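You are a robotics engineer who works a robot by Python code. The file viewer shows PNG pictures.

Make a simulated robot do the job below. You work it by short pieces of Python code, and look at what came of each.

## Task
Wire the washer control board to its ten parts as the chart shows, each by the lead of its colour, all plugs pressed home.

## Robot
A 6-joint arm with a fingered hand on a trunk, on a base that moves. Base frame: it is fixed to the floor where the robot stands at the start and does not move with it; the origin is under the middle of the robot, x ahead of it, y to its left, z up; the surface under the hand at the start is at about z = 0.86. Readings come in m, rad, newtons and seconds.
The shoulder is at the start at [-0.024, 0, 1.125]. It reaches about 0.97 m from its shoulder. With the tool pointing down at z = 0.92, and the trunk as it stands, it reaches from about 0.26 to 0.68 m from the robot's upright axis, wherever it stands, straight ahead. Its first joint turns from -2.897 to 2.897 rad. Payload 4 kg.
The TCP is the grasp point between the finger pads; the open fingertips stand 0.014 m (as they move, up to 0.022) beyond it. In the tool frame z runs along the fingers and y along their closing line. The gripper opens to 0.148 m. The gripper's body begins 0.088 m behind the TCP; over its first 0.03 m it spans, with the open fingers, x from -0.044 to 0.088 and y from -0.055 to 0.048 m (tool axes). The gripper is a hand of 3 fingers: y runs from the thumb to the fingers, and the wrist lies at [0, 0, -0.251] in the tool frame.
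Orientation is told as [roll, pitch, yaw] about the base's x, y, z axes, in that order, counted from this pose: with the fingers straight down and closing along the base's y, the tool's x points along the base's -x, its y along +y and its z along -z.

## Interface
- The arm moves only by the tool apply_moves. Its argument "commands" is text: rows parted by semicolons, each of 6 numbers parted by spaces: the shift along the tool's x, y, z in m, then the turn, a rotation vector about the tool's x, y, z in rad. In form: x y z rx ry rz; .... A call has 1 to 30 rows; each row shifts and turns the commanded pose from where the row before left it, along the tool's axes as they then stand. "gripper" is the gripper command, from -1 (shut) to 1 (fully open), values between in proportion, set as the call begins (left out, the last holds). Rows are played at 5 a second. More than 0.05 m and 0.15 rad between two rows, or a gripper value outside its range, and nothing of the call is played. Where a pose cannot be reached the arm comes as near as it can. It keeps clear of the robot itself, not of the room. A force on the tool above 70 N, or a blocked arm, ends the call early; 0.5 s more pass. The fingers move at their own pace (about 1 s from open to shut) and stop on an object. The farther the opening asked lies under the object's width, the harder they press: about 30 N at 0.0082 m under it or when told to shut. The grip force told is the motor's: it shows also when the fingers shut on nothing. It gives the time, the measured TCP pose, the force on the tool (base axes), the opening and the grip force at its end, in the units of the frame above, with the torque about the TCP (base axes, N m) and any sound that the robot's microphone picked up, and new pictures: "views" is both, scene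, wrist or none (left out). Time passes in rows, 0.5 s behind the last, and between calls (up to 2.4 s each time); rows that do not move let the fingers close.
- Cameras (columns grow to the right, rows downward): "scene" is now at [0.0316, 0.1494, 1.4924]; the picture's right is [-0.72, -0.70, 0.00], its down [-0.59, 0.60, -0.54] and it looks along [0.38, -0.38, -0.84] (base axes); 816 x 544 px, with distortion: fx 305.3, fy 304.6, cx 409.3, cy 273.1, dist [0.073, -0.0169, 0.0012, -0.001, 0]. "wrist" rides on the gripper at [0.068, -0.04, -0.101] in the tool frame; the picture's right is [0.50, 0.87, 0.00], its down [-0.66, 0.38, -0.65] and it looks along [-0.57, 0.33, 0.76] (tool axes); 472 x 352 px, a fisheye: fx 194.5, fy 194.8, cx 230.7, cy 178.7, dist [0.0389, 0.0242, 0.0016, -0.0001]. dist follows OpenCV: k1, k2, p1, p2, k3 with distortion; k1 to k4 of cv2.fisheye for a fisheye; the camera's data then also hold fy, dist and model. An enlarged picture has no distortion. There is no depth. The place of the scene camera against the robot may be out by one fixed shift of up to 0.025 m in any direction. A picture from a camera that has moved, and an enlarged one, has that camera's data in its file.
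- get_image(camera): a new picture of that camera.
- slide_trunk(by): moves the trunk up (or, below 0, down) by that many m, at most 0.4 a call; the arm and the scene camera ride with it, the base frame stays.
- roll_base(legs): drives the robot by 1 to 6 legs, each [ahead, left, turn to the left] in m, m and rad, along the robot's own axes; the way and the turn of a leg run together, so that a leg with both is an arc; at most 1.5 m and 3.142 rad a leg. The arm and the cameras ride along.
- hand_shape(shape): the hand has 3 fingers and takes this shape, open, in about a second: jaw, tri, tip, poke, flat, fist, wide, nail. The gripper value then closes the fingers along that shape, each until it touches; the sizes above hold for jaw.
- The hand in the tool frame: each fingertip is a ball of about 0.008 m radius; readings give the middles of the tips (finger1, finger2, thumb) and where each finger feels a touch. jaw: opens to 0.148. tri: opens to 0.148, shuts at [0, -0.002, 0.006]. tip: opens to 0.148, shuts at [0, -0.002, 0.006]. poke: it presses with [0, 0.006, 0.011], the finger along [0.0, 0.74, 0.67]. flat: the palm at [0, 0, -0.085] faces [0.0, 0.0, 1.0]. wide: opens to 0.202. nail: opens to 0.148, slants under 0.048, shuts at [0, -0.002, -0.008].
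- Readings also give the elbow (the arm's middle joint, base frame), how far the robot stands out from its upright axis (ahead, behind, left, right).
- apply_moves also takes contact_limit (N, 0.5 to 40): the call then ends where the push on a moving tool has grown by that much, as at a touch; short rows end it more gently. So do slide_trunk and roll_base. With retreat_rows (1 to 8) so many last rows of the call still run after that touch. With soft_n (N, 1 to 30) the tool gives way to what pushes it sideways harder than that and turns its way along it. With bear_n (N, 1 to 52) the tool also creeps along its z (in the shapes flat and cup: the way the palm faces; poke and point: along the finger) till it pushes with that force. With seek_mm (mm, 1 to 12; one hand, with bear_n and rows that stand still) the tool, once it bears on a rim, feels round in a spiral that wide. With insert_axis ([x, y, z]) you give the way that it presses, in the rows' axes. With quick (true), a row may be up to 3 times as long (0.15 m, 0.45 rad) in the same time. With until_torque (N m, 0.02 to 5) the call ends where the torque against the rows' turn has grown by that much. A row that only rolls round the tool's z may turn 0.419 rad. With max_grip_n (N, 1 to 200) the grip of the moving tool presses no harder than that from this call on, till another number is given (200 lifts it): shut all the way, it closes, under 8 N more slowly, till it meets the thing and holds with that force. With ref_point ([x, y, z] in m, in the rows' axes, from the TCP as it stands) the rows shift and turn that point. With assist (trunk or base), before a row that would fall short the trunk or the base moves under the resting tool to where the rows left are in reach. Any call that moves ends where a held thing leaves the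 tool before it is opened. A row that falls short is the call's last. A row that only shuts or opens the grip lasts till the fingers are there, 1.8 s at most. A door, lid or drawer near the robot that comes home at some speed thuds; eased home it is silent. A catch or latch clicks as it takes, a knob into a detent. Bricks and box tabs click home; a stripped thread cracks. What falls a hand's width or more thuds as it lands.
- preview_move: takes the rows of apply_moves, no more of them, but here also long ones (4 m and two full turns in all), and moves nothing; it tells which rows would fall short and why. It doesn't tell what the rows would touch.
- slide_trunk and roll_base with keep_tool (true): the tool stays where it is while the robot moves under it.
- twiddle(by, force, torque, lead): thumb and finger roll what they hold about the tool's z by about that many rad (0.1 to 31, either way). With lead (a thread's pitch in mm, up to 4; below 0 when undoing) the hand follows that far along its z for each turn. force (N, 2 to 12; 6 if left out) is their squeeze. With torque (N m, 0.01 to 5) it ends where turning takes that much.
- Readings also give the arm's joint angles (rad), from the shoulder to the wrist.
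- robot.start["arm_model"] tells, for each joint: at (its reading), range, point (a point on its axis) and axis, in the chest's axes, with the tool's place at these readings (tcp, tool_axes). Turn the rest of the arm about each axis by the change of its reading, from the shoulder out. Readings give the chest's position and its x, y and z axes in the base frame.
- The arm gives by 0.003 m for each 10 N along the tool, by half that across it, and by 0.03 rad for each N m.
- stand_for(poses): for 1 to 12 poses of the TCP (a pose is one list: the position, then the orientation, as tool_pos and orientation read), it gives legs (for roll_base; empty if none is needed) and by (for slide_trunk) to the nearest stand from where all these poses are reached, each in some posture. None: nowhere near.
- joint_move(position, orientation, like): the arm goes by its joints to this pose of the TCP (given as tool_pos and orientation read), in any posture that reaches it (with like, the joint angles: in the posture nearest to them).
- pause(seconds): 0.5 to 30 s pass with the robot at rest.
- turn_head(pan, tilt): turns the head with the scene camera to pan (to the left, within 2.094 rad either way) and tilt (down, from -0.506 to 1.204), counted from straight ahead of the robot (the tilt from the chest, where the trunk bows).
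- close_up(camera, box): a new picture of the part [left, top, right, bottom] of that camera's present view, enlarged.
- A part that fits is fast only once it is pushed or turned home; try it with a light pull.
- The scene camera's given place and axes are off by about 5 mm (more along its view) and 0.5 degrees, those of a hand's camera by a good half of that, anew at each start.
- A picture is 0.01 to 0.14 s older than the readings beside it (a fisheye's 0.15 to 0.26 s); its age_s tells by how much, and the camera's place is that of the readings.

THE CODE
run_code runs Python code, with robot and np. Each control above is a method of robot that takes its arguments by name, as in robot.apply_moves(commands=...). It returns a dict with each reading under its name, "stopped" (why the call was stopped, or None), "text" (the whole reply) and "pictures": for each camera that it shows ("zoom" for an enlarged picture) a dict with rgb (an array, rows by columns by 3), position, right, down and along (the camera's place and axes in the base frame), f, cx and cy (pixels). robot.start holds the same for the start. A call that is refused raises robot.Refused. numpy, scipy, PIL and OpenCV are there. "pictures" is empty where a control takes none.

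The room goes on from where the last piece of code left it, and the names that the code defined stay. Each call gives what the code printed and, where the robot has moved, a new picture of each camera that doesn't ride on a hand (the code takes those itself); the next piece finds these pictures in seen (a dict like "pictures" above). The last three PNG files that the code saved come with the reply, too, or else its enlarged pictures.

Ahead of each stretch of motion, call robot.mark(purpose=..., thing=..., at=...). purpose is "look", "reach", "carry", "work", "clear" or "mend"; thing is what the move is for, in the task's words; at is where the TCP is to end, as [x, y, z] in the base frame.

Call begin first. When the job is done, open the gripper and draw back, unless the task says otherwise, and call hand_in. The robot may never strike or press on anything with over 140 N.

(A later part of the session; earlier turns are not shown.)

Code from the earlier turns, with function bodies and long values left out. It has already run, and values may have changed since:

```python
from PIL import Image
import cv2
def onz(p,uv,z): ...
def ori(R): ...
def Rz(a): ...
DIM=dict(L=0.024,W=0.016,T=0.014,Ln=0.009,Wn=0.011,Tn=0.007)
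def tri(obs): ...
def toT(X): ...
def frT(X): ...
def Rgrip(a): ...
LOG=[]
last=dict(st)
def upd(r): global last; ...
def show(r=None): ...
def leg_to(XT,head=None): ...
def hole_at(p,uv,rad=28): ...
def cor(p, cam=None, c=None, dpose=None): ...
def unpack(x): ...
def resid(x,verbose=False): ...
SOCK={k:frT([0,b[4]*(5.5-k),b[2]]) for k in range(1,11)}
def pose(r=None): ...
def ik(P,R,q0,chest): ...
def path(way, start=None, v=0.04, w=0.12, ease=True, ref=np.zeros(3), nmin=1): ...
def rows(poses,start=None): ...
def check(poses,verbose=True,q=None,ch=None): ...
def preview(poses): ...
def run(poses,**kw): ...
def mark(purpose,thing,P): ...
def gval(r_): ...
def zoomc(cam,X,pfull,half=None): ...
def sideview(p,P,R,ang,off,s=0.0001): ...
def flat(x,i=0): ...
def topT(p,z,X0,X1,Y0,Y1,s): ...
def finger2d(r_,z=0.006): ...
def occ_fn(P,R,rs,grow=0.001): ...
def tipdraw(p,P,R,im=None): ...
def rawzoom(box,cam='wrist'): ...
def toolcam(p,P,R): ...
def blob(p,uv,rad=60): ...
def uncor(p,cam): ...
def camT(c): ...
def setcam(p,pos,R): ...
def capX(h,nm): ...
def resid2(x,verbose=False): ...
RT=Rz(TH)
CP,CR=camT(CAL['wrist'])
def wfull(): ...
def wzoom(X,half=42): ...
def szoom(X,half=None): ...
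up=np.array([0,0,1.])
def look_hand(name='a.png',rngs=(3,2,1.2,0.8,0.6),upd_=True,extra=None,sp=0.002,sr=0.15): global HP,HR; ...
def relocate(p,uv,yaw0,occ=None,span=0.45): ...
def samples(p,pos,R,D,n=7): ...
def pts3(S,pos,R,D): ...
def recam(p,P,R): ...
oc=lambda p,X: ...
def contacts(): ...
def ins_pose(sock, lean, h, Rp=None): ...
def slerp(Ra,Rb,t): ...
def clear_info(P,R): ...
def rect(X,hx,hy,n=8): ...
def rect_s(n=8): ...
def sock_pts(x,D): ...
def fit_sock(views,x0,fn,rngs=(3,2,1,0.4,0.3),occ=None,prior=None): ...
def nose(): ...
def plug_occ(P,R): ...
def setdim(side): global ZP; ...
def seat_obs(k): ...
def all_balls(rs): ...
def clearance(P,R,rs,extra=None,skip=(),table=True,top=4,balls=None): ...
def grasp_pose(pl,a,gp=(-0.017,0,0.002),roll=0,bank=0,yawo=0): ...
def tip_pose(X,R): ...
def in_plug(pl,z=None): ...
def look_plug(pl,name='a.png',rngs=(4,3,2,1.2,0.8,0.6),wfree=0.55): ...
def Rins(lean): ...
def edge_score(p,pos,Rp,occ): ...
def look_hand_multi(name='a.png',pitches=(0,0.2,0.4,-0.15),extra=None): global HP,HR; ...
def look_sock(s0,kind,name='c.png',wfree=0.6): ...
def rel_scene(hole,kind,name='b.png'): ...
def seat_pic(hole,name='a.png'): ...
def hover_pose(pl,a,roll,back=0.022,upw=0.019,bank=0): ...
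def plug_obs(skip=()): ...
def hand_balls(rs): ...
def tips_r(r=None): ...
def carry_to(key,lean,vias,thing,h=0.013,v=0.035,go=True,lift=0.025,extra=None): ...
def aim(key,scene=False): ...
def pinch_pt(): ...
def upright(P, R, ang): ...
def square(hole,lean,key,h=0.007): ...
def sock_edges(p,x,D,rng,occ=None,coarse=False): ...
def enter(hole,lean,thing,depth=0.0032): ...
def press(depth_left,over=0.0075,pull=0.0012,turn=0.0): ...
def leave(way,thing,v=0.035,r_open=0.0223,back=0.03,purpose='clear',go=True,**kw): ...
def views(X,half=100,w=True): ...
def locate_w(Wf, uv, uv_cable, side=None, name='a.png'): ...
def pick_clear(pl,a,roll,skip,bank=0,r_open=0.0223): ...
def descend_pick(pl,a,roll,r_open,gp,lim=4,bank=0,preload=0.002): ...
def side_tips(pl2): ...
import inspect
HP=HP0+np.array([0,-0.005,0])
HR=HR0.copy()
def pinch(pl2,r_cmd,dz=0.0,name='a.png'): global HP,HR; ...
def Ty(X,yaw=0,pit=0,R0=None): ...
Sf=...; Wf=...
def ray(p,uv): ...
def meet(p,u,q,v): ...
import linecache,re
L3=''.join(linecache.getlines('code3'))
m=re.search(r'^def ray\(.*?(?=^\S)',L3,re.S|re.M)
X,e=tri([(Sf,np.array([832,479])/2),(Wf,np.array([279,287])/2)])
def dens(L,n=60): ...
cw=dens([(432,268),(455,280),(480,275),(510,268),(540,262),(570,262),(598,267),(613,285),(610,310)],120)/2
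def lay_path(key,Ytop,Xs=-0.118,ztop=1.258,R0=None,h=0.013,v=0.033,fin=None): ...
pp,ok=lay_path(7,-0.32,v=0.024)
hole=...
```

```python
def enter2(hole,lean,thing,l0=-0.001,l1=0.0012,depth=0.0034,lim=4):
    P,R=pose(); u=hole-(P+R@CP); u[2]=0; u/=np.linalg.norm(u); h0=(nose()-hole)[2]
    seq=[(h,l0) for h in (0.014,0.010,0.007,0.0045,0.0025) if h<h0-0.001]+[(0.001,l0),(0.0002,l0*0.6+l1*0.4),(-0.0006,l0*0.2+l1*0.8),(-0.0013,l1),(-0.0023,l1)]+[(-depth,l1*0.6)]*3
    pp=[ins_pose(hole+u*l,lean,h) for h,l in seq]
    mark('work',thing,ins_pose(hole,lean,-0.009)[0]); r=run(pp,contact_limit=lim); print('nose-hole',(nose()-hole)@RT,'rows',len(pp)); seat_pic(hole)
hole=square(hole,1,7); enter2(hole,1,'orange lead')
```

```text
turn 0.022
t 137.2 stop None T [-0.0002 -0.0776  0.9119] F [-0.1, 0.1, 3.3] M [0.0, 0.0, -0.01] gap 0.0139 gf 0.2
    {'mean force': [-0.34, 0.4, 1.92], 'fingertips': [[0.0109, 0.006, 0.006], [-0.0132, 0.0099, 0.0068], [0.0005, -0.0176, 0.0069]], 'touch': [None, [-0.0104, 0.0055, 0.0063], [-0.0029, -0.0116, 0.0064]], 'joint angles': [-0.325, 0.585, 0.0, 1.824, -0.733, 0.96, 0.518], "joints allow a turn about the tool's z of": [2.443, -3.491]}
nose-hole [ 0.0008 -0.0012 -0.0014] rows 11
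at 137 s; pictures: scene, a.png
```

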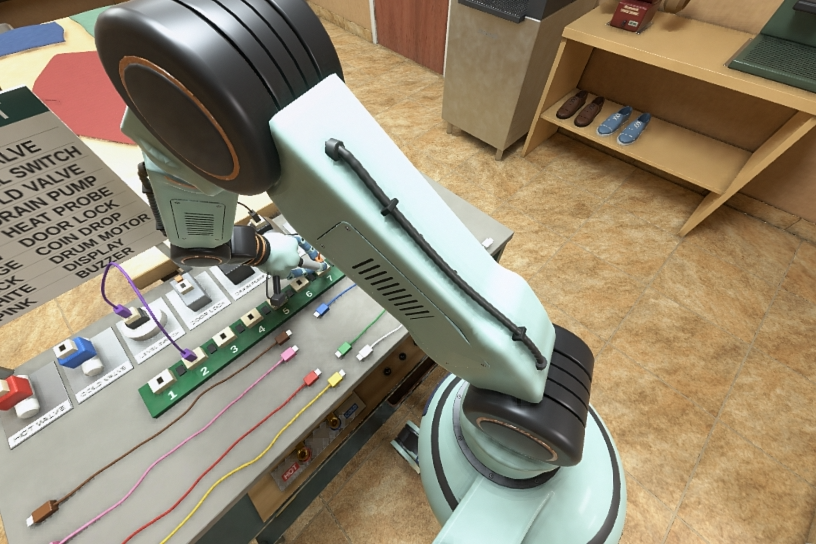

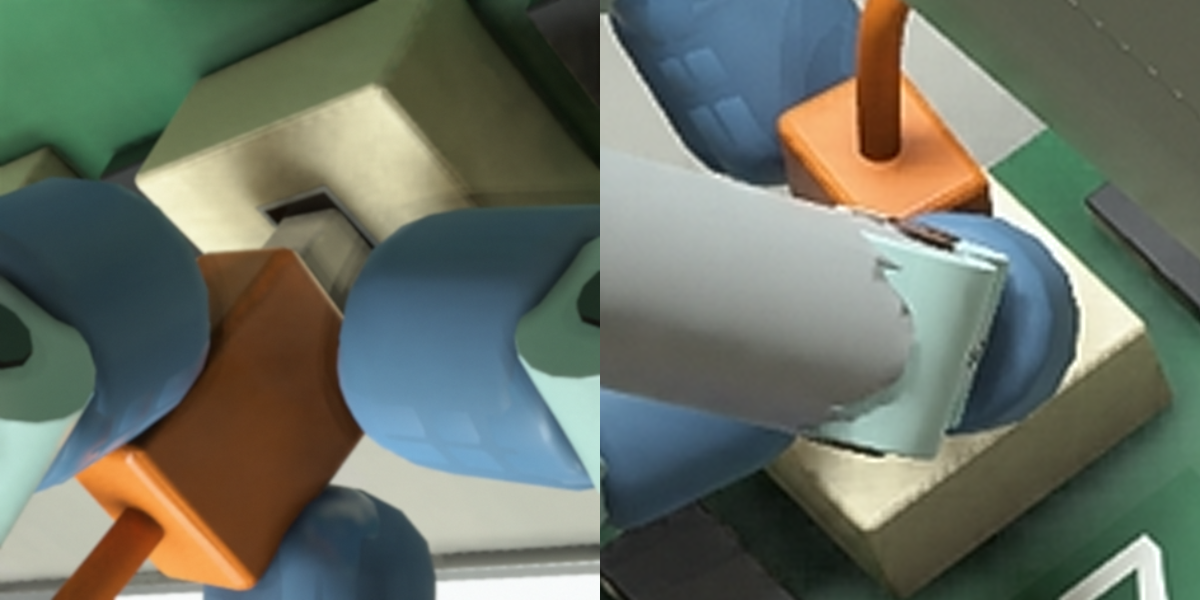

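```python
print(last['text'])
for l in LOG[-4:]: print(l.get('finger_gap'),l.get('grip_force'),l.get('fingertips'))
HPo,HRo=HP.copy(),HR.copy()
lhm('a.png',pitches=(0,0.15,-0.15,-0.3)); print(HP-HPo); P,R=pose(); print(RT.T@R@HR)
pw=wzoom(hole,14); Image.fromarray(cv2.resize(pw['rgb'],None,fx=1.6,fy=1.6,interpolation=cv2.INTER_CUBIC)).save('b.png')
```

```text
time_s: 137.2
tool_pos: [0.5529, -0.3612, 0.9119]
orientation: [-0.218, -0.533, -1.423]
wrist_force: [-0.1, 0.1, 3.3]
mean force: [-0.34, 0.4, 1.92]
moment: [0.0, 0.0, -0.01]
finger_gap: 0.0139
grip_force: 0.2
shape: jaw
fingertips: [[0.0109, 0.006, 0.006], [-0.0132, 0.0099, 0.0068], [0.0005, -0.0176, 0.0069]]
touch: [-, [-0.0104, 0.0055, 0.0063], [-0.0029, -0.0116, 0.0064]]
joint angles: [-0.325, 0.585, 0.0, 1.824, -0.733, 0.96, 0.518]
elbow: [0.3594, -0.2553, 1.3816]
joints allow a turn about the tool's z of: [2.443, -3.491]
trunk travel left (down, up): [-0.275, 0.042]
robot x, y, heading: [0.1122, -0.2688, -0.259]
stands out: [0.509, 0.278, 0.347, 0.26]
chest position: [0.0588, -0.2562, 1.129]
chest axes: [[0.9588, -0.2514, -0.132], [0.2536, 0.9673, 0.0], [0.1277, -0.0335, 0.9912]]
head pan, tilt: [-0.796, 1.004]
0.0175 7.8 [[0.0028, 0.0018, -0.0004], [-0.0101, 0.011, 0.0047], [0.0004, -0.0151, 0.0051]]
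0.0172 8.3 [[0.0049, 0.0024, 0.0008], [-0.0099, 0.0109, 0.0046], [-0.0003, -0.0153, 0.0046]]
0.0179 10.1 [[0.0027, 0.0018, 0.0004], [-0.0099, 0.0109, 0.0046], [-0.0005, -0.0155, 0.0047]]
0.0139 0.2 [[0.0109, 0.006, 0.006], [-0.0132, 0.0099, 0.0068], [0.0005, -0.0176, 0.0069]]
in hand shift [ 0.0003  0.001  -0.0026  0.0644 -0.0358 -0.1284] fit 0.084 score 28
   lean 35.1 deg
   tip [-0.0062 -0.0003  0.0211] touch None
   tip [-0.0159 -0.0148  0.004 ] touch [-0.0163 -0.0097  0.0049]
   tip [-0.0179  0.0158  0.0047] touch [-0.0181  0.0089  0.0045]
[-0.0019  0.0005  0.0013]
[[ 0.1315 -0.9894  0.0614]
 [ 0.029   0.0657  0.9974]
 [-0.9909 -0.1294  0.0373]]
at 137 s; pictures: a.png, b.png
```

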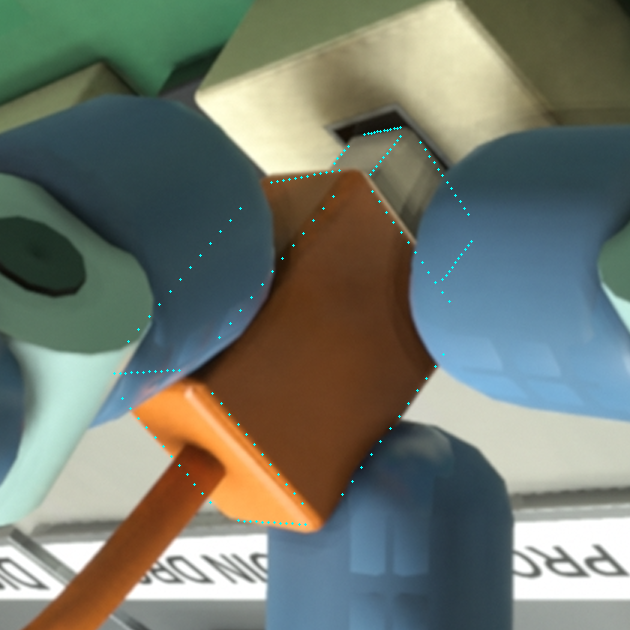

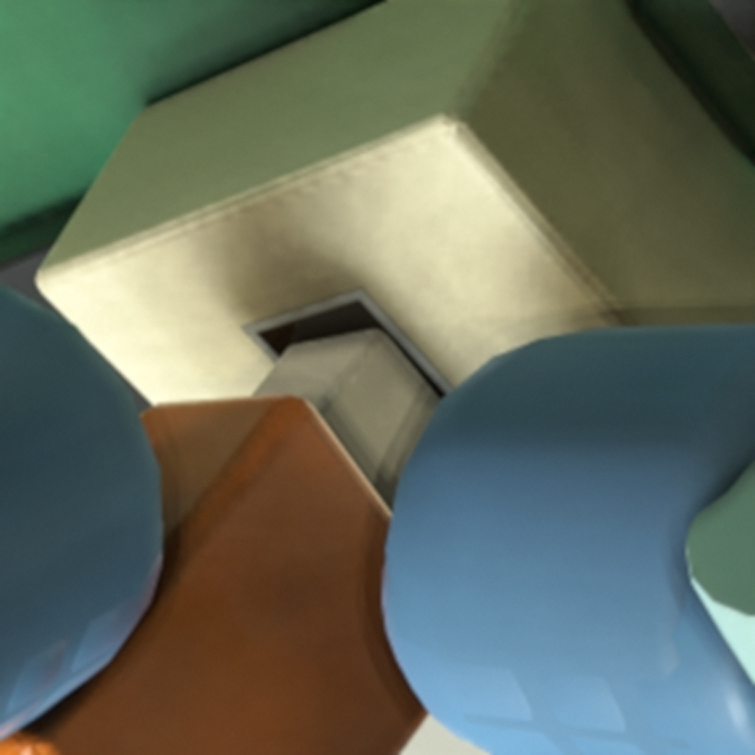

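```python
A=onz(pw,np.array([[258,333],[357,302],[445,395],[290,345],[378,327],[437,392]])/1.6,hole[2]); print((A-A[1])@RT)
P,R=pose(); d=RT@np.array([-0.0019,-0.0003,0])
mark('mend','orange lead',P+d-up*0.001)
r=run([(P+d*0.4+up*0.0003,R),(P+d*0.8,R),(P+d-up*0.0003,R),(P+d-up*0.0008,R),(P+d-up*0.0008,R),(P+d-up*0.0008,R)],contact_limit=5); seat_pic(hole)
```

```text
[[-0.0001 -0.008   0.    ]
 [ 0.      0.      0.    ]
 [ 0.0071  0.0002  0.    ]
 [ 0.0013 -0.0066  0.    ]
 [ 0.0018 -0.0001  0.    ]
 [ 0.0068 -0.0001  0.    ]]
t 138.7 stop None T [-0.001  -0.0785  0.9123] F [1.4, -0.6, 2.8] M [-0.05, -0.01, 0.0] gap 0.014 gf 0.8
    {'mean force': [0.53, -0.67, 2.46], 'fingertips': [[0.0109, 0.006, 0.006], [-0.014, 0.0106, 0.0062], [0.0005, -0.0176, 0.0069]], 'touch': [None, [-0.0109, 0.005, 0.0072], [-0.0033, -0.0122, 0.0061]], 'joint angles': [-0.325, 0.581, 0.0, 1.833, -0.737, 0.956, 0.525], "joints allow a turn about the tool's z of": [2.443, -3.491]}
at 139 s; pictures: scene, a.png
```

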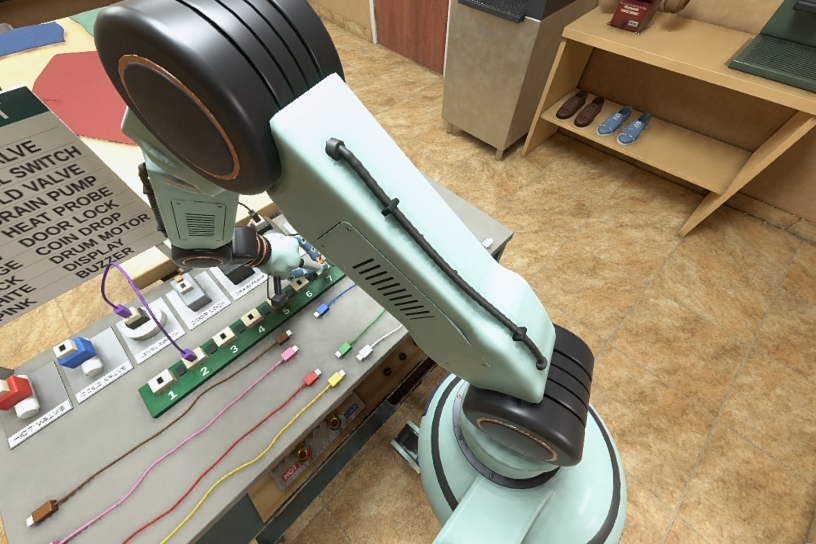

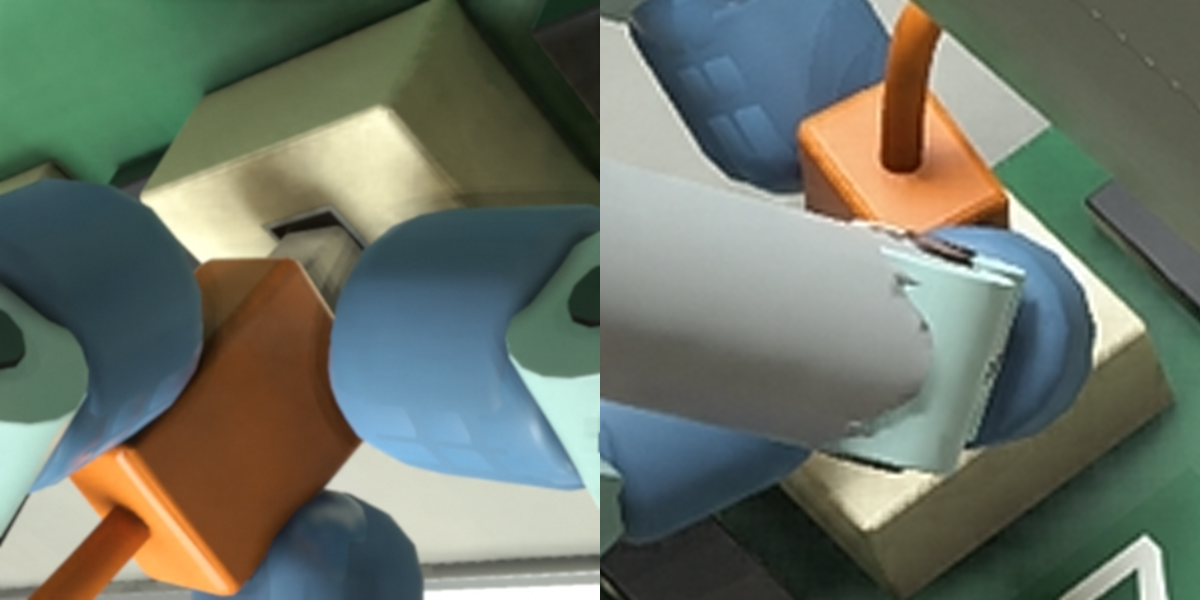

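```python
for i in range(2): lhm('a.png',pitches=(0,0.1,-0.1),quiet=(i==0))
P,R=pose(); print(RT.T@R@HR)
pw=wzoom(hole,14); Image.fromarray(cv2.resize(pw['rgb'],None,fx=1.6,fy=1.6,interpolation=cv2.INTER_CUBIC)).save('b.png')
h3=look_sock(hole,'board'); 
for sy in (1,-1):
    for sz in (1,-1): print(((P+R@(HP+HR@np.array([0.009,sy*0.0059,sz*0.0034]))-h3)@RT*1000).round(1))
```

```text
in hand shift [-0.0001 -0.0001  0.0003  0.0061 -0.0029  0.0048] fit 0.034 score 26
   lean 41.3 deg
   tip [-0.0034 -0.      0.0191] touch None
   tip [-0.0154 -0.0157  0.0033] touch [-0.015  -0.0093  0.0031]
   tip [-0.0169  0.0159  0.004 ] touch [-0.0177  0.0093  0.0036]
[[ 0.1453 -0.988   0.0525]
 [ 0.1358  0.0725  0.9881]
 [-0.98   -0.1365  0.1447]]
socket shift [ 0.0017 -0.0013  0.    ] yaw 0.000 fit 0.008 | free [     6.5921 -16916.8083     -0.    ] 0.000 [0 0 0 0] | nose-hole [ 0.001   0.0009 -0.0002]
[-4.7  4.6 -0.5]
[-5.1 -2.1 -1.5]
[7.  3.8 1.1]
[ 6.6 -2.9  0.1]
at 139 s; pictures: a.png, b.png, c.png
```

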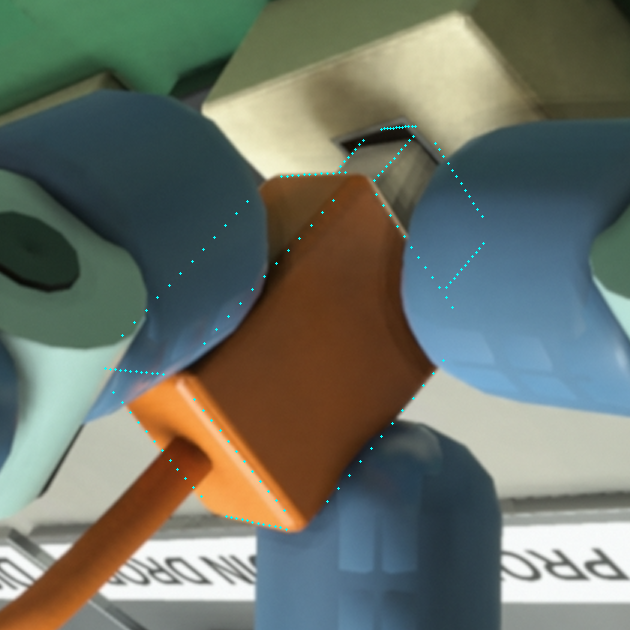

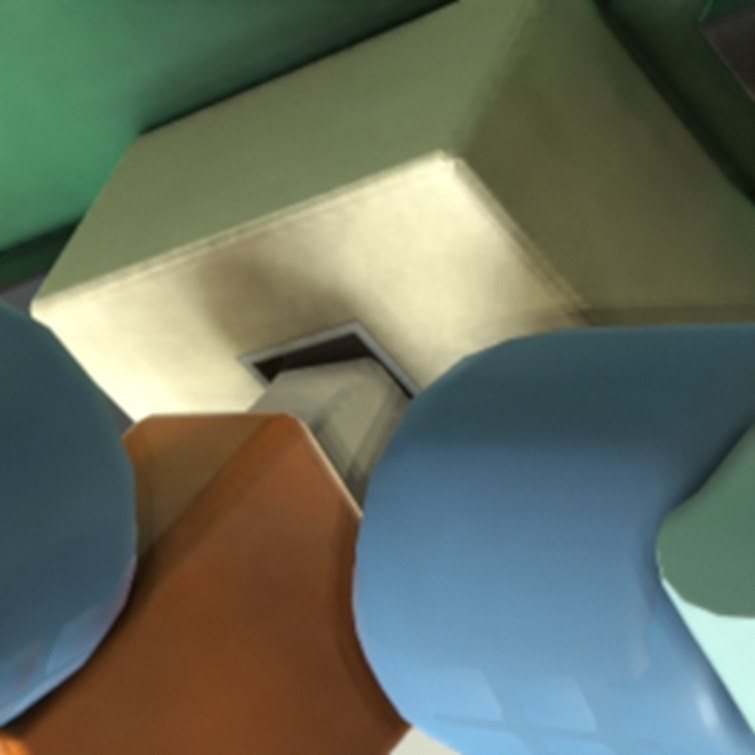

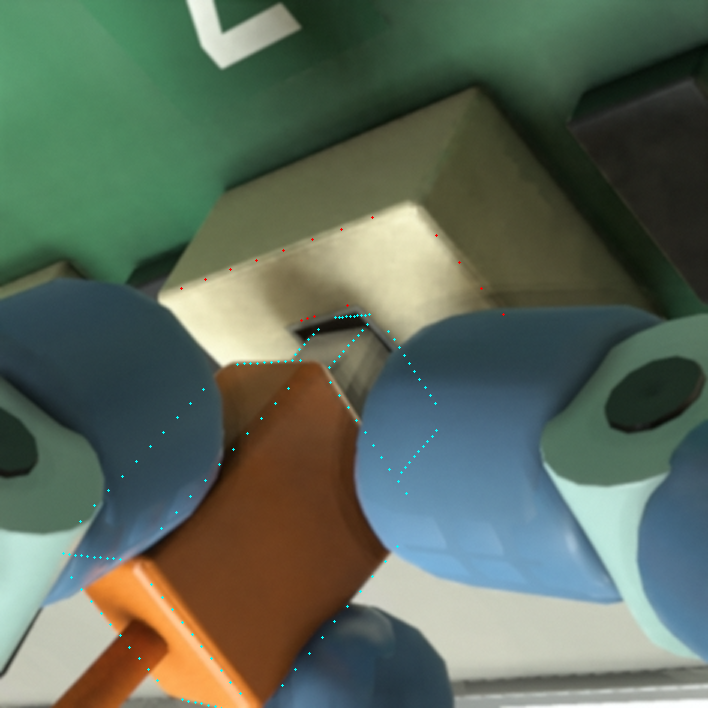

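```python
P,R=pose(); d=RT@np.array([0.0026,0.0022,0])
r=run([(P+d*0.5,R),(P+d,R),(P+d,R),(P+d,R),(P+d,R)],gripper=gval(0.0138),max_grip_n=13); lhm('b.png',pitches=(0,0.1,-0.1)); P,R=pose(); print(RT.T@R@HR); seat_pic(hole)
```

```text
t 140.1 stop None T [-0.0004 -0.0752  0.9113] F [-1.0, 0.4, 2.5] M [-0.03, 0.01, 0.01] gap 0.0128 gf 6.3
    {'mean force': [-0.77, 0.43, 3.67], 'fingertips': [[0.0033, 0.0005, 0.0011], [-0.0108, 0.0119, 0.0056], [-0.0006, -0.0165, 0.0057]], 'touch': [[-0.0026, 0.0043, 0.0086], [-0.009, 0.0059, 0.0064], [-0.0018, -0.0105, 0.0061]], 'joint angles': [-0.328, 0.588, 0.0, 1.82, -0.733, 0.962, 0.522], "joints allow a turn about the tool's z of": [2.443, -3.491]}
in hand shift [ 0.0014 -0.0004 -0.0012 -0.1162  0.1803  0.0489] fit 0.077 score 26
   lean 30.6 deg
   tip [-0.0167 -0.      0.0166] touch [-0.0118 -0.0049  0.009 ]
   tip [-0.016  -0.0152  0.0057] touch [-0.0161 -0.0089  0.0052]
   tip [-0.0189  0.0148  0.0066] touch [-0.0175  0.0089  0.007 ]
[[ 0.094  -0.9947 -0.0404]
 [-0.0441 -0.0447  0.998 ]
 [-0.9946 -0.0921 -0.0481]]
at 140 s; pictures: scene, b.png, a.png
```

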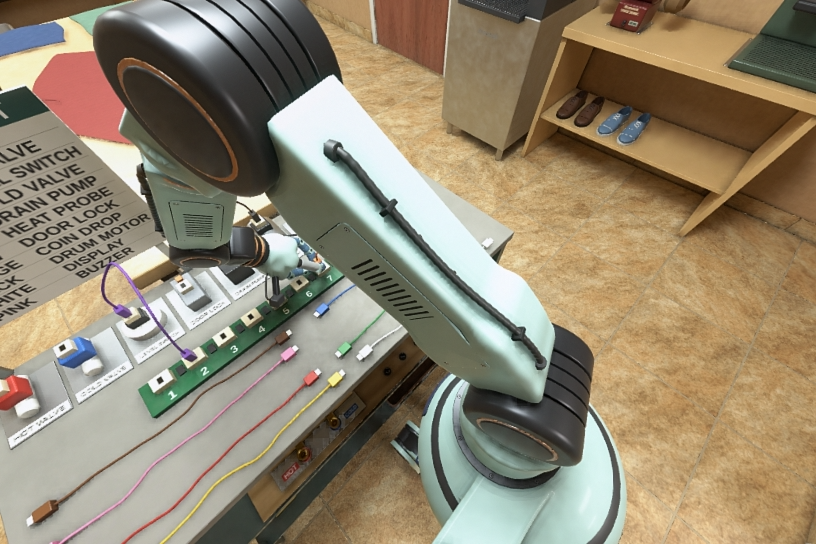

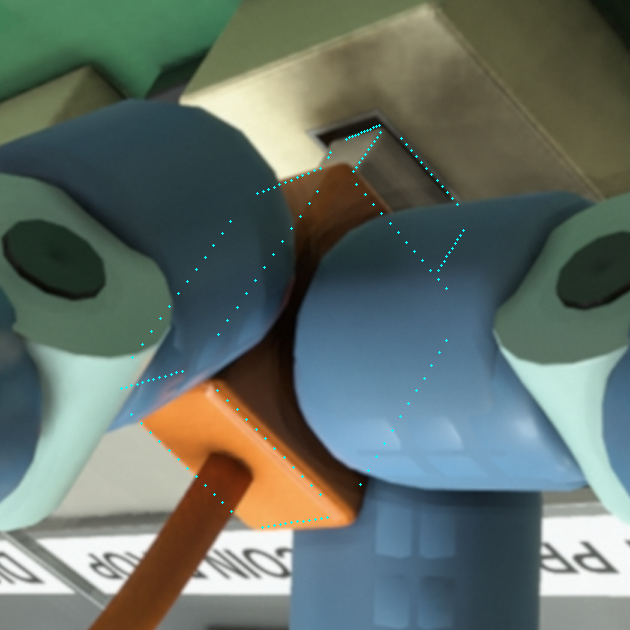

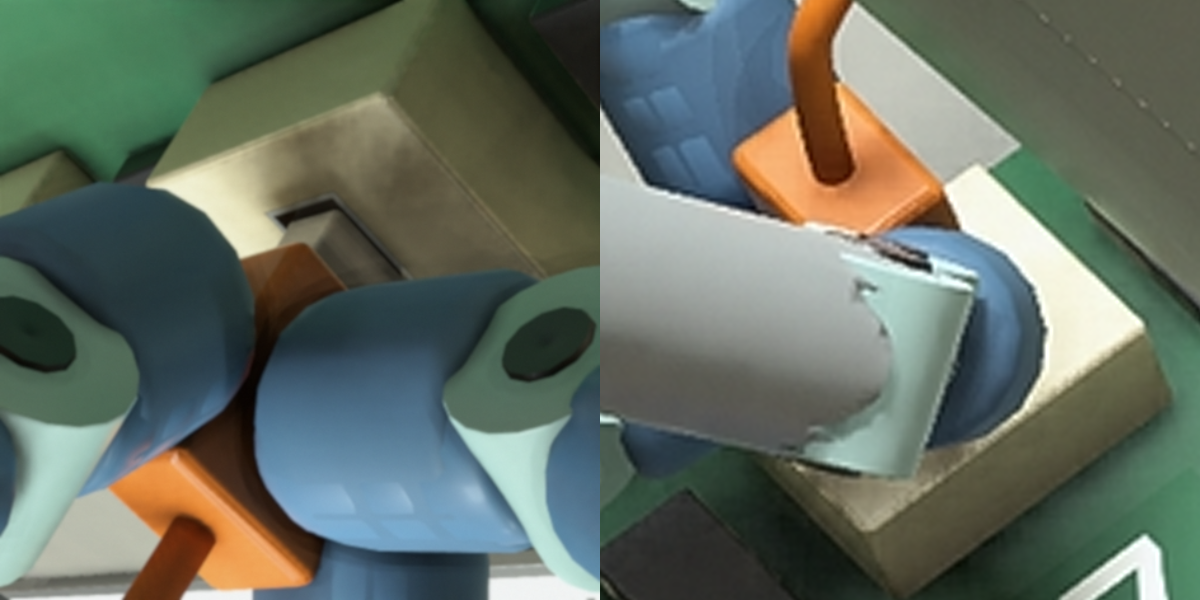

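```python
HR=HRo.copy(); HP=HPo+np.array([0,0,0.001])
mark('work','orange lead',pose()[0]-up*0.0065)
r=press(0.0064,turn=np.radians(5)); seat_pic(hole)
```

```text
t 142.6 stop None T [ 0.0013 -0.0769  0.9056] F [0.3, -0.5, -2.2] M [0.03, -0.02, 0.01] gap 0.0106 gf 0.7
    {'mean force': [-0.47, -0.16, -2.36], 'fingertips': [[0.0098, 0.006, 0.0049], [-0.0119, 0.0088, 0.0064], [0.0001, -0.0153, 0.0071]], 'touch': [None, [-0.0101, 0.0052, 0.0053], [-0.0021, -0.0111, 0.0072]], 'joint angles': [-0.286, 0.567, 0.0, 1.84, -0.667, 0.881, 0.445], "joints allow a turn about the tool's z of": [2.443, -3.316]}
sunk [ 0.0017 -0.0017 -0.0057]
at 143 s; pictures: scene, a.png
```

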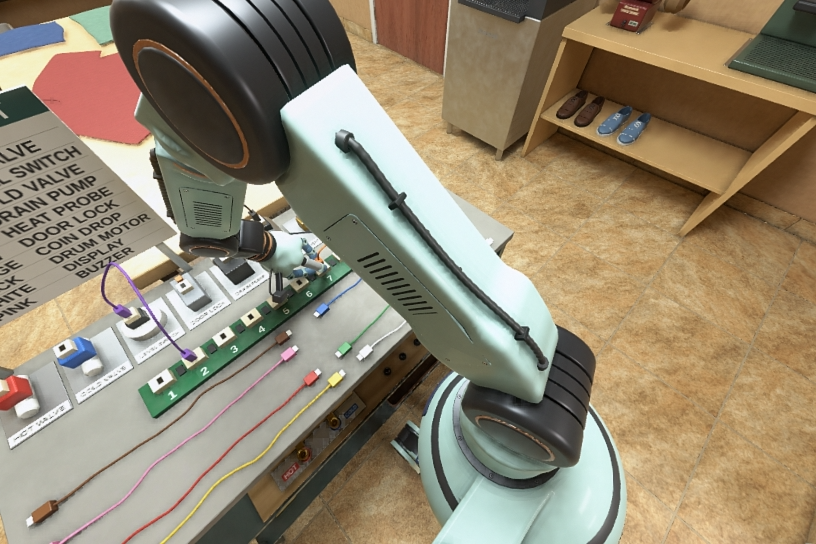

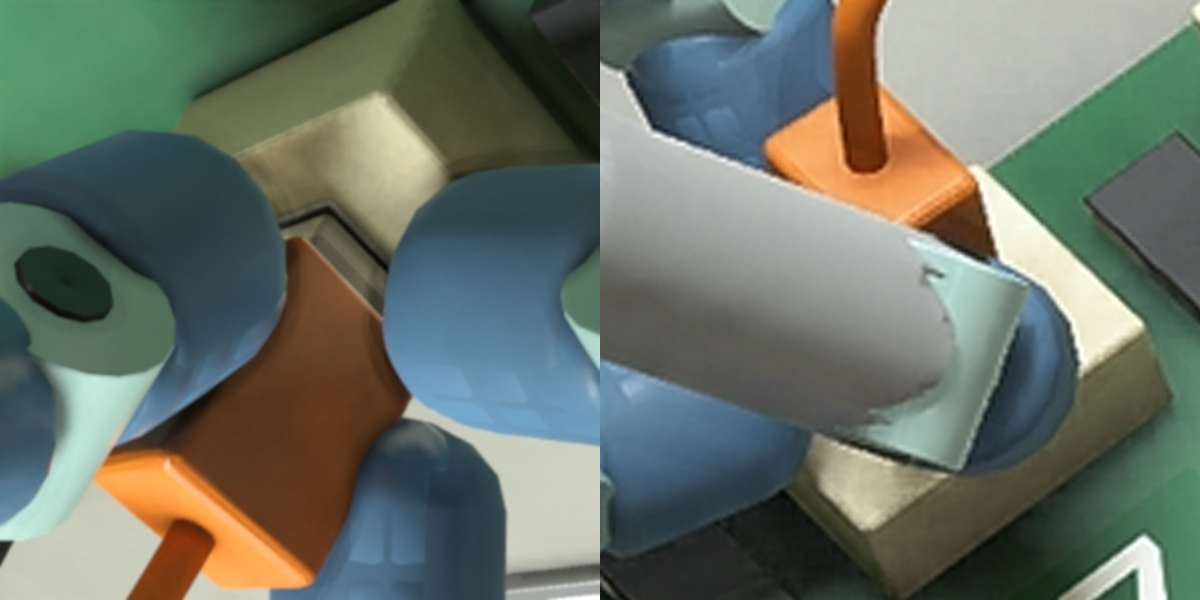

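```python
P,R=pose(); Rp=Rins(1)
best=None
DIMsave=dict(DIM)
for dep in (0.002,0.0035,0.005):
    HP=R.T@(hole+up*(0.009-dep)-P); HR=R.T@Rp; DIM['Ln']=0.009-dep
    s_=lhm(None,pitches=(0,0.1,-0.1),quiet=True); print(dep,s_)
    if best is None or s_>best[0]: best=(s_,HP.copy(),HR.copy(),dep)
HP,HR=best[1:3]; DIM['Ln']=0.009-best[3]; lhm('a.png',pitches=(0,)); DIM['Ln']=0.009
print(RT.T@R@HR,(P+R@HP-hole)@RT)
```

```text
0.002 16.2
0.0035 21.05878705448024
0.005 12.250908334206668
in hand shift [ 0.0001 -0.0001 -0.0002  0.0107 -0.002   0.0036] fit 0.028 score 20
   lean 28.8 deg
   tip [-0.003  -0.0038  0.0188] touch None
   tip [-0.0107 -0.0138  0.0009] touch [-0.0116 -0.0098  0.0019]
   tip [-0.0095  0.013   0.0036] touch [-0.0095  0.0083  0.003 ]
[[ 0.0267 -0.9994 -0.0222]
 [ 0.0203 -0.0217  0.9996]
 [-0.9994 -0.0272  0.0197]] [0.0013 0.0001 0.0067]
at 143 s; pictures: a.png
```

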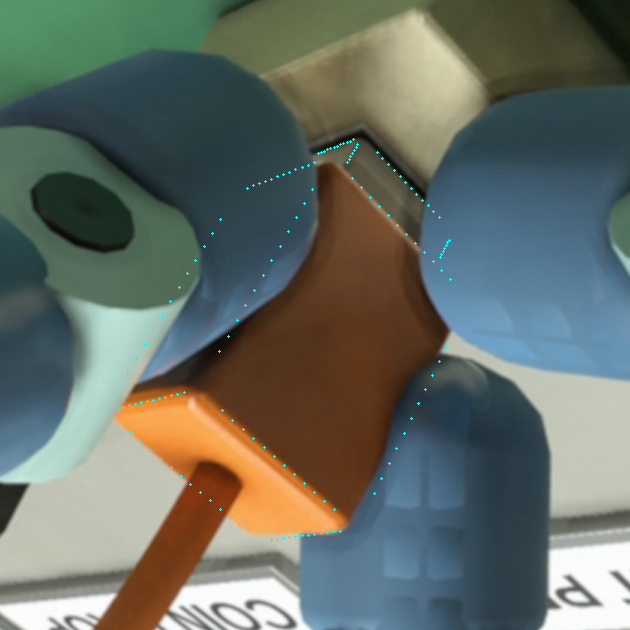

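```python
P,R=pose(); d=up*0.0072+RT@np.array([0,-0.0012,0]); plug_w=(P+R@HP,R@HR)
mark('mend','orange lead',P+d)
r=run([(P+up*0.0,R),(P+d*0.3,R),(P+d*0.8,R),(P+d,R)],gripper=gval(0.0205))
P2,R2=pose(); HP=R.T@(plug_w[0]-(P+d)); DIM['Ln']=0.006; lhm('a.png',pitches=(0,0.1)); DIM['Ln']=0.009; print(RT.T@R2@HR)
```

```text
t 144.3 stop None T [ 0.0002 -0.0764  0.9141] F [-0.1, 0.9, 0.0] M [0.0, 0.0, 0.02] gap 0.0249 gf 0.0
    {'fingertips': [[0.018, 0.0099, 0.0062], [-0.0176, 0.0103, 0.0055], [-0.0009, -0.0207, 0.006]], 'joint angles': [-0.29, 0.548, 0.0, 1.841, -0.66, 0.895, 0.435], "joints allow a turn about the tool's z of": [2.443, -3.316]}
in hand shift [ 0.0003  0.0013 -0.0014 -0.0336  0.0129 -0.0447] fit 0.072 score 40
   lean 28.4 deg
   tip [-0.005  -0.0063  0.0264] touch None
   tip [-0.0203 -0.0186 -0.0033] touch None
   tip [-0.0201  0.0161  0.0027] touch None
[[ 0.0726 -0.9958 -0.0551]
 [ 0.0073 -0.0547  0.9985]
 [-0.9973 -0.0729  0.0033]]
at 144 s; pictures: scene, a.png
```

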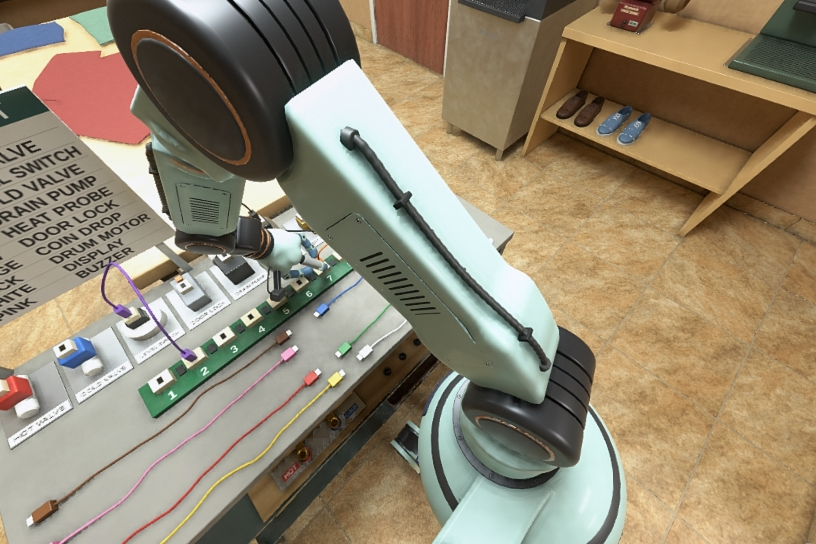

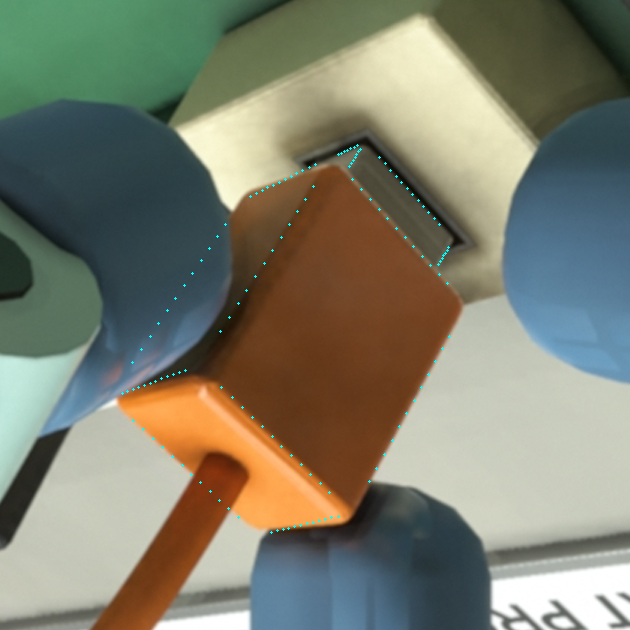

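```python
P,R=pose(); t=np.array(last['fingertips']); D_=RT.T@R@(t[2]-t[1]); print(D_)
ang=np.arctan2(D_[1],D_[0]); ang=(ang+np.pi/2)%np.pi-np.pi/2; print(ang)
c=P+R@(t[1]+t[2])/2; plug_w=(P+R@HP,R@HR); Rd=Rz(-ang*0.7)
off=(plug_w[0]-plug_w[1][:,0]*0.0185-c)@RT; print(off)
Pn=c+Rd@(P-c)+RT@np.array([off[0]*0.6,0,-0.001]); Rn=Rd@R
r=run([(Pn,Rn)]*5,gripper=gval(0.012),max_grip_n=16)
HP=Rn.T@(plug_w[0]-Pn); HR=Rn.T@plug_w[1]; DIM['Ln']=0.006; lhm('a.png',pitches=(0,0.1)); DIM['Ln']=0.009; print(RT.T@pose()[1]@HR)
```

```text
[-0.0349  0.0041 -0.0027]
-0.11612865305434728
[-0.0011  0.0003 -0.0018]
t 145.8 stop None T [-0.0008 -0.0767  0.9141] F [-0.5, 0.5, 2.0] M [-0.03, -0.02, -0.02] gap 0.0122 gf 14.9
    {'mean force': [-0.08, -0.23, 1.33], 'fingertips': [[0.0018, 0.0013, 0.0], [-0.0136, 0.0114, 0.0072], [-0.0008, -0.0141, 0.0066]], 'touch': [[-0.0027, 0.0032, 0.0085], [-0.0113, 0.0065, 0.0058], [-0.0019, -0.0092, 0.0068]], 'joint angles': [-0.297, 0.531, 0.0, 1.883, -0.705, 0.853, 0.407], "joints allow a turn about the tool's z of": [2.618, -3.316]}
in hand shift [ 0.003  -0.0003 -0.0007 -0.0834  0.004  -0.0389] fit 0.079 score 21
   lean 28.2 deg
   tip [-0.0213 -0.0031  0.0141] touch [-0.0151 -0.0053  0.0069]
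   tip [-0.0183 -0.0169  0.0003] touch [-0.02   -0.0117  0.0017]
   tip [-0.0206  0.0112  0.005 ] touch [-0.0195  0.0063  0.0052]
[[ 0.1128 -0.9836 -0.1405]
 [ 0.0069 -0.1406  0.99  ]
 [-0.9936 -0.1127 -0.0091]]
at 146 s; pictures: scene, a.png
```

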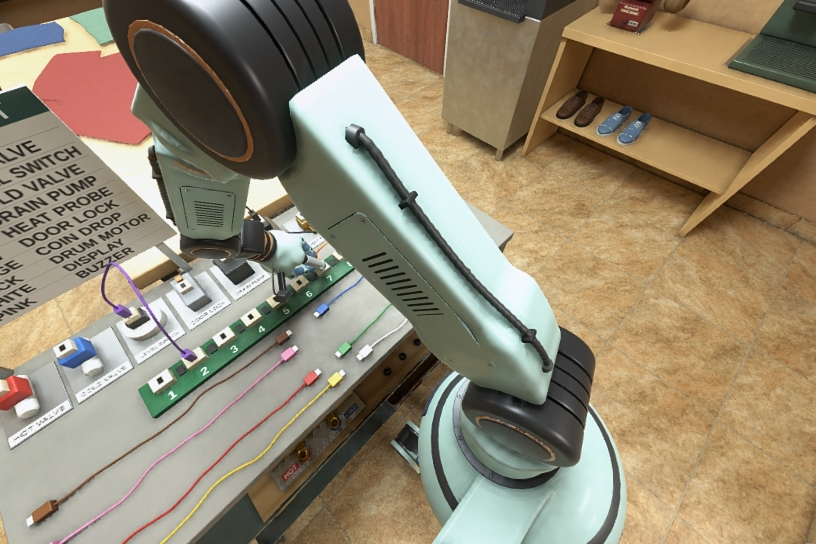

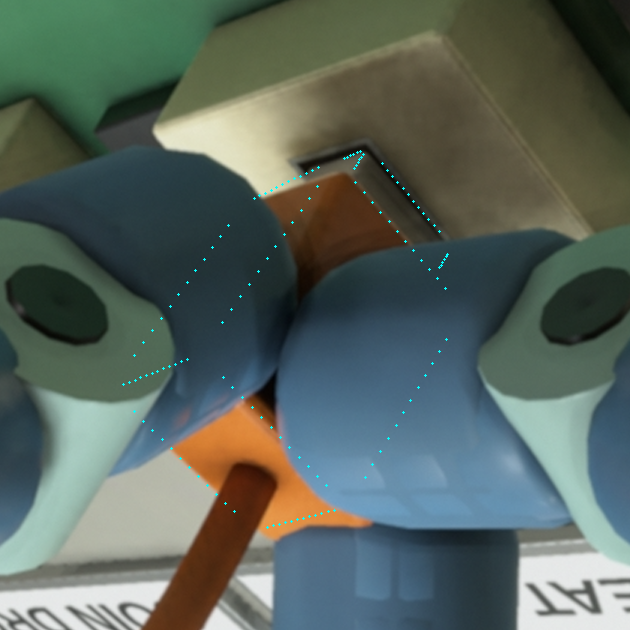

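```python
mark('work','orange lead',pose()[0]-up*0.006)
r=press(0.006,over=0.007,turn=0.0); seat_pic(hole)
```

```text
t 148.5 stop None T [-0.0005 -0.0767  0.9086] F [-1.5, 1.7, 2.2] M [0.03, 0.03, 0.0] gap 0.0111 gf 14.1
    {'mean force': [-1.57, 0.68, 1.29], 'fingertips': [[0.0018, 0.0013, 0.0], [-0.0132, 0.0113, 0.0072], [-0.0008, -0.0141, 0.0066]], 'touch': [[-0.003, 0.0034, 0.0076], [-0.0104, 0.0071, 0.0058], [-0.0023, -0.009, 0.0059]], 'joint angles': [-0.295, 0.541, 0.0, 1.881, -0.71, 0.845, 0.415], "joints allow a turn about the tool's z of": [2.443, -3.316], 'heard': 'snap'}
sunk [ 0.0003 -0.     -0.0055]
at 148 s; pictures: scene, a.png
```

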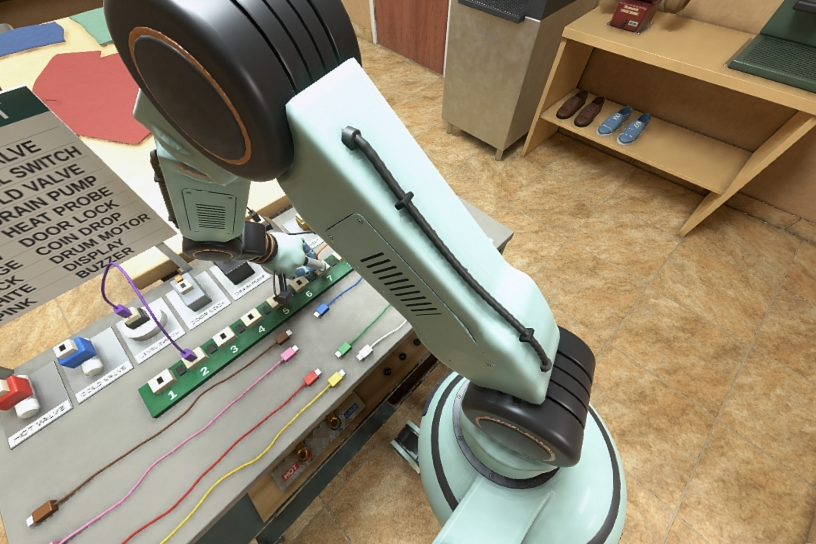

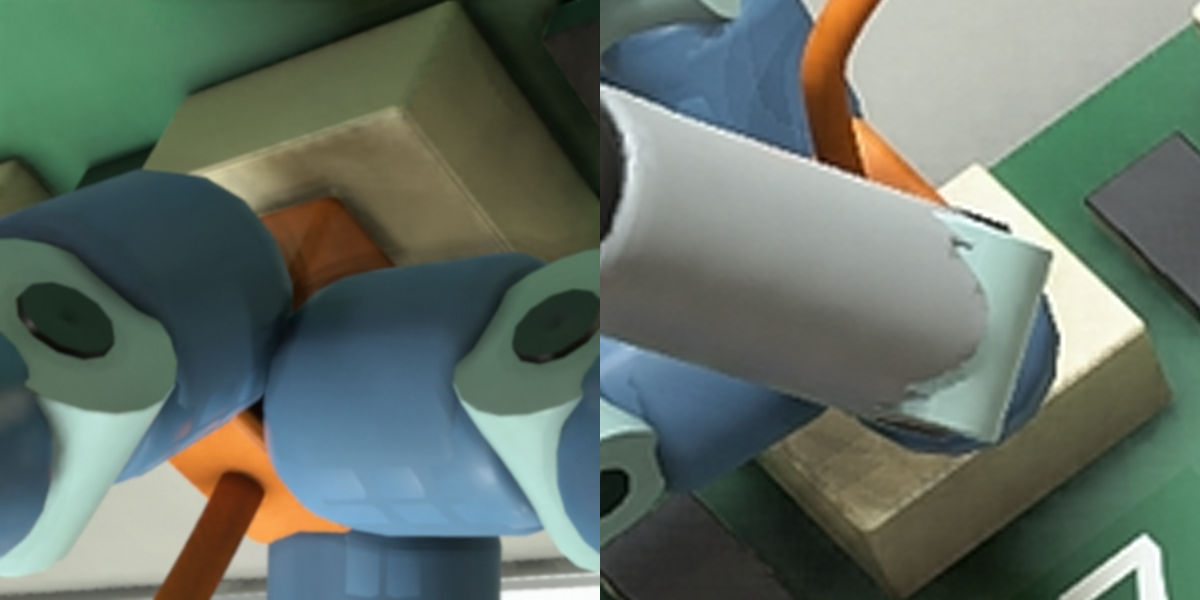

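```python
P,R=pose(); r=run([(P+up*0.0015,R)]+[(P+up*0.003,R)]*3,contact_limit=8); seat_obs(7)
Wf=wfull(); Image.fromarray(cv2.resize(Wf['rgb'],None,fx=2,fy=2,interpolation=cv2.INTER_CUBIC)).save('a.png')
```

```text
t 149.8 stop None T [-0.0006 -0.0766  0.9094] F [-1.5, 2.1, 0.4] M [0.08, 0.0, -0.04] gap 0.0107 gf 10.2
    {'mean force': [-1.68, 1.69, -0.15], 'fingertips': [[0.0023, 0.001, 0.001], [-0.0116, 0.0116, 0.0072], [-0.0008, -0.0141, 0.0066]], 'touch': [[-0.0018, 0.0029, 0.0091], [-0.0096, 0.0066, 0.0063], [-0.0027, -0.0088, 0.0064]], 'joint angles': [-0.293, 0.538, 0.0, 1.881, -0.707, 0.846, 0.408], "joints allow a turn about the tool's z of": [2.618, -3.316]}
at 150 s; pictures: scene, a.png
```

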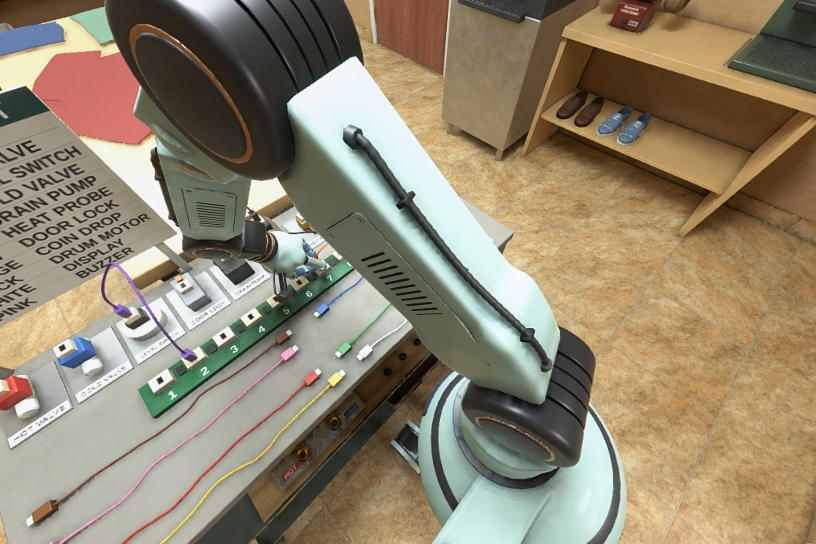

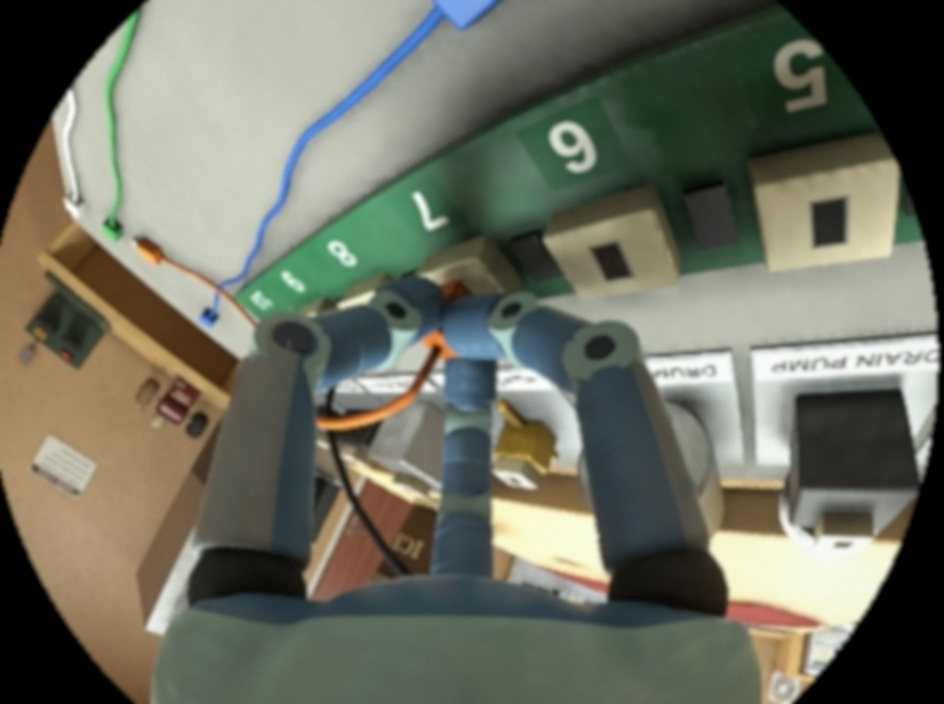

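```python
P,R=pose(); r=run([(P+up*0.0016,R)]+[(P+up*0.0032,R)]*3,contact_limit=6); seat_pic(hole,'b.png')
pl=locate_w(Wf,(150,251),(190,270),name='a.png')
```

```text
t 151.8 stop None T [-0.0008 -0.079   0.9137] F [0.2, 0.4, -0.5] M [0.03, -0.03, -0.02] gap 0.0077 gf 0.9
    {'mean force': [-0.67, 0.53, -0.67], 'fingertips': [[0.0067, 0.0036, 0.0037], [-0.0116, 0.0116, 0.0072], [-0.0002, -0.0157, 0.0063]], 'touch': [None, [-0.0104, 0.0073, 0.0065], [-0.0018, -0.0095, 0.008]], 'joint angles': [-0.291, 0.529, 0.0, 1.883, -0.703, 0.85, 0.401], "joints allow a turn about the tool's z of": [2.618, -3.316]}
side False [-0.1428 -0.3822  0.8667] yaw -2.883 score 28
side True [-0.1409 -0.3749  0.8692] yaw -2.729 score 36
at 152 s; pictures: scene, b.png, a.png
```

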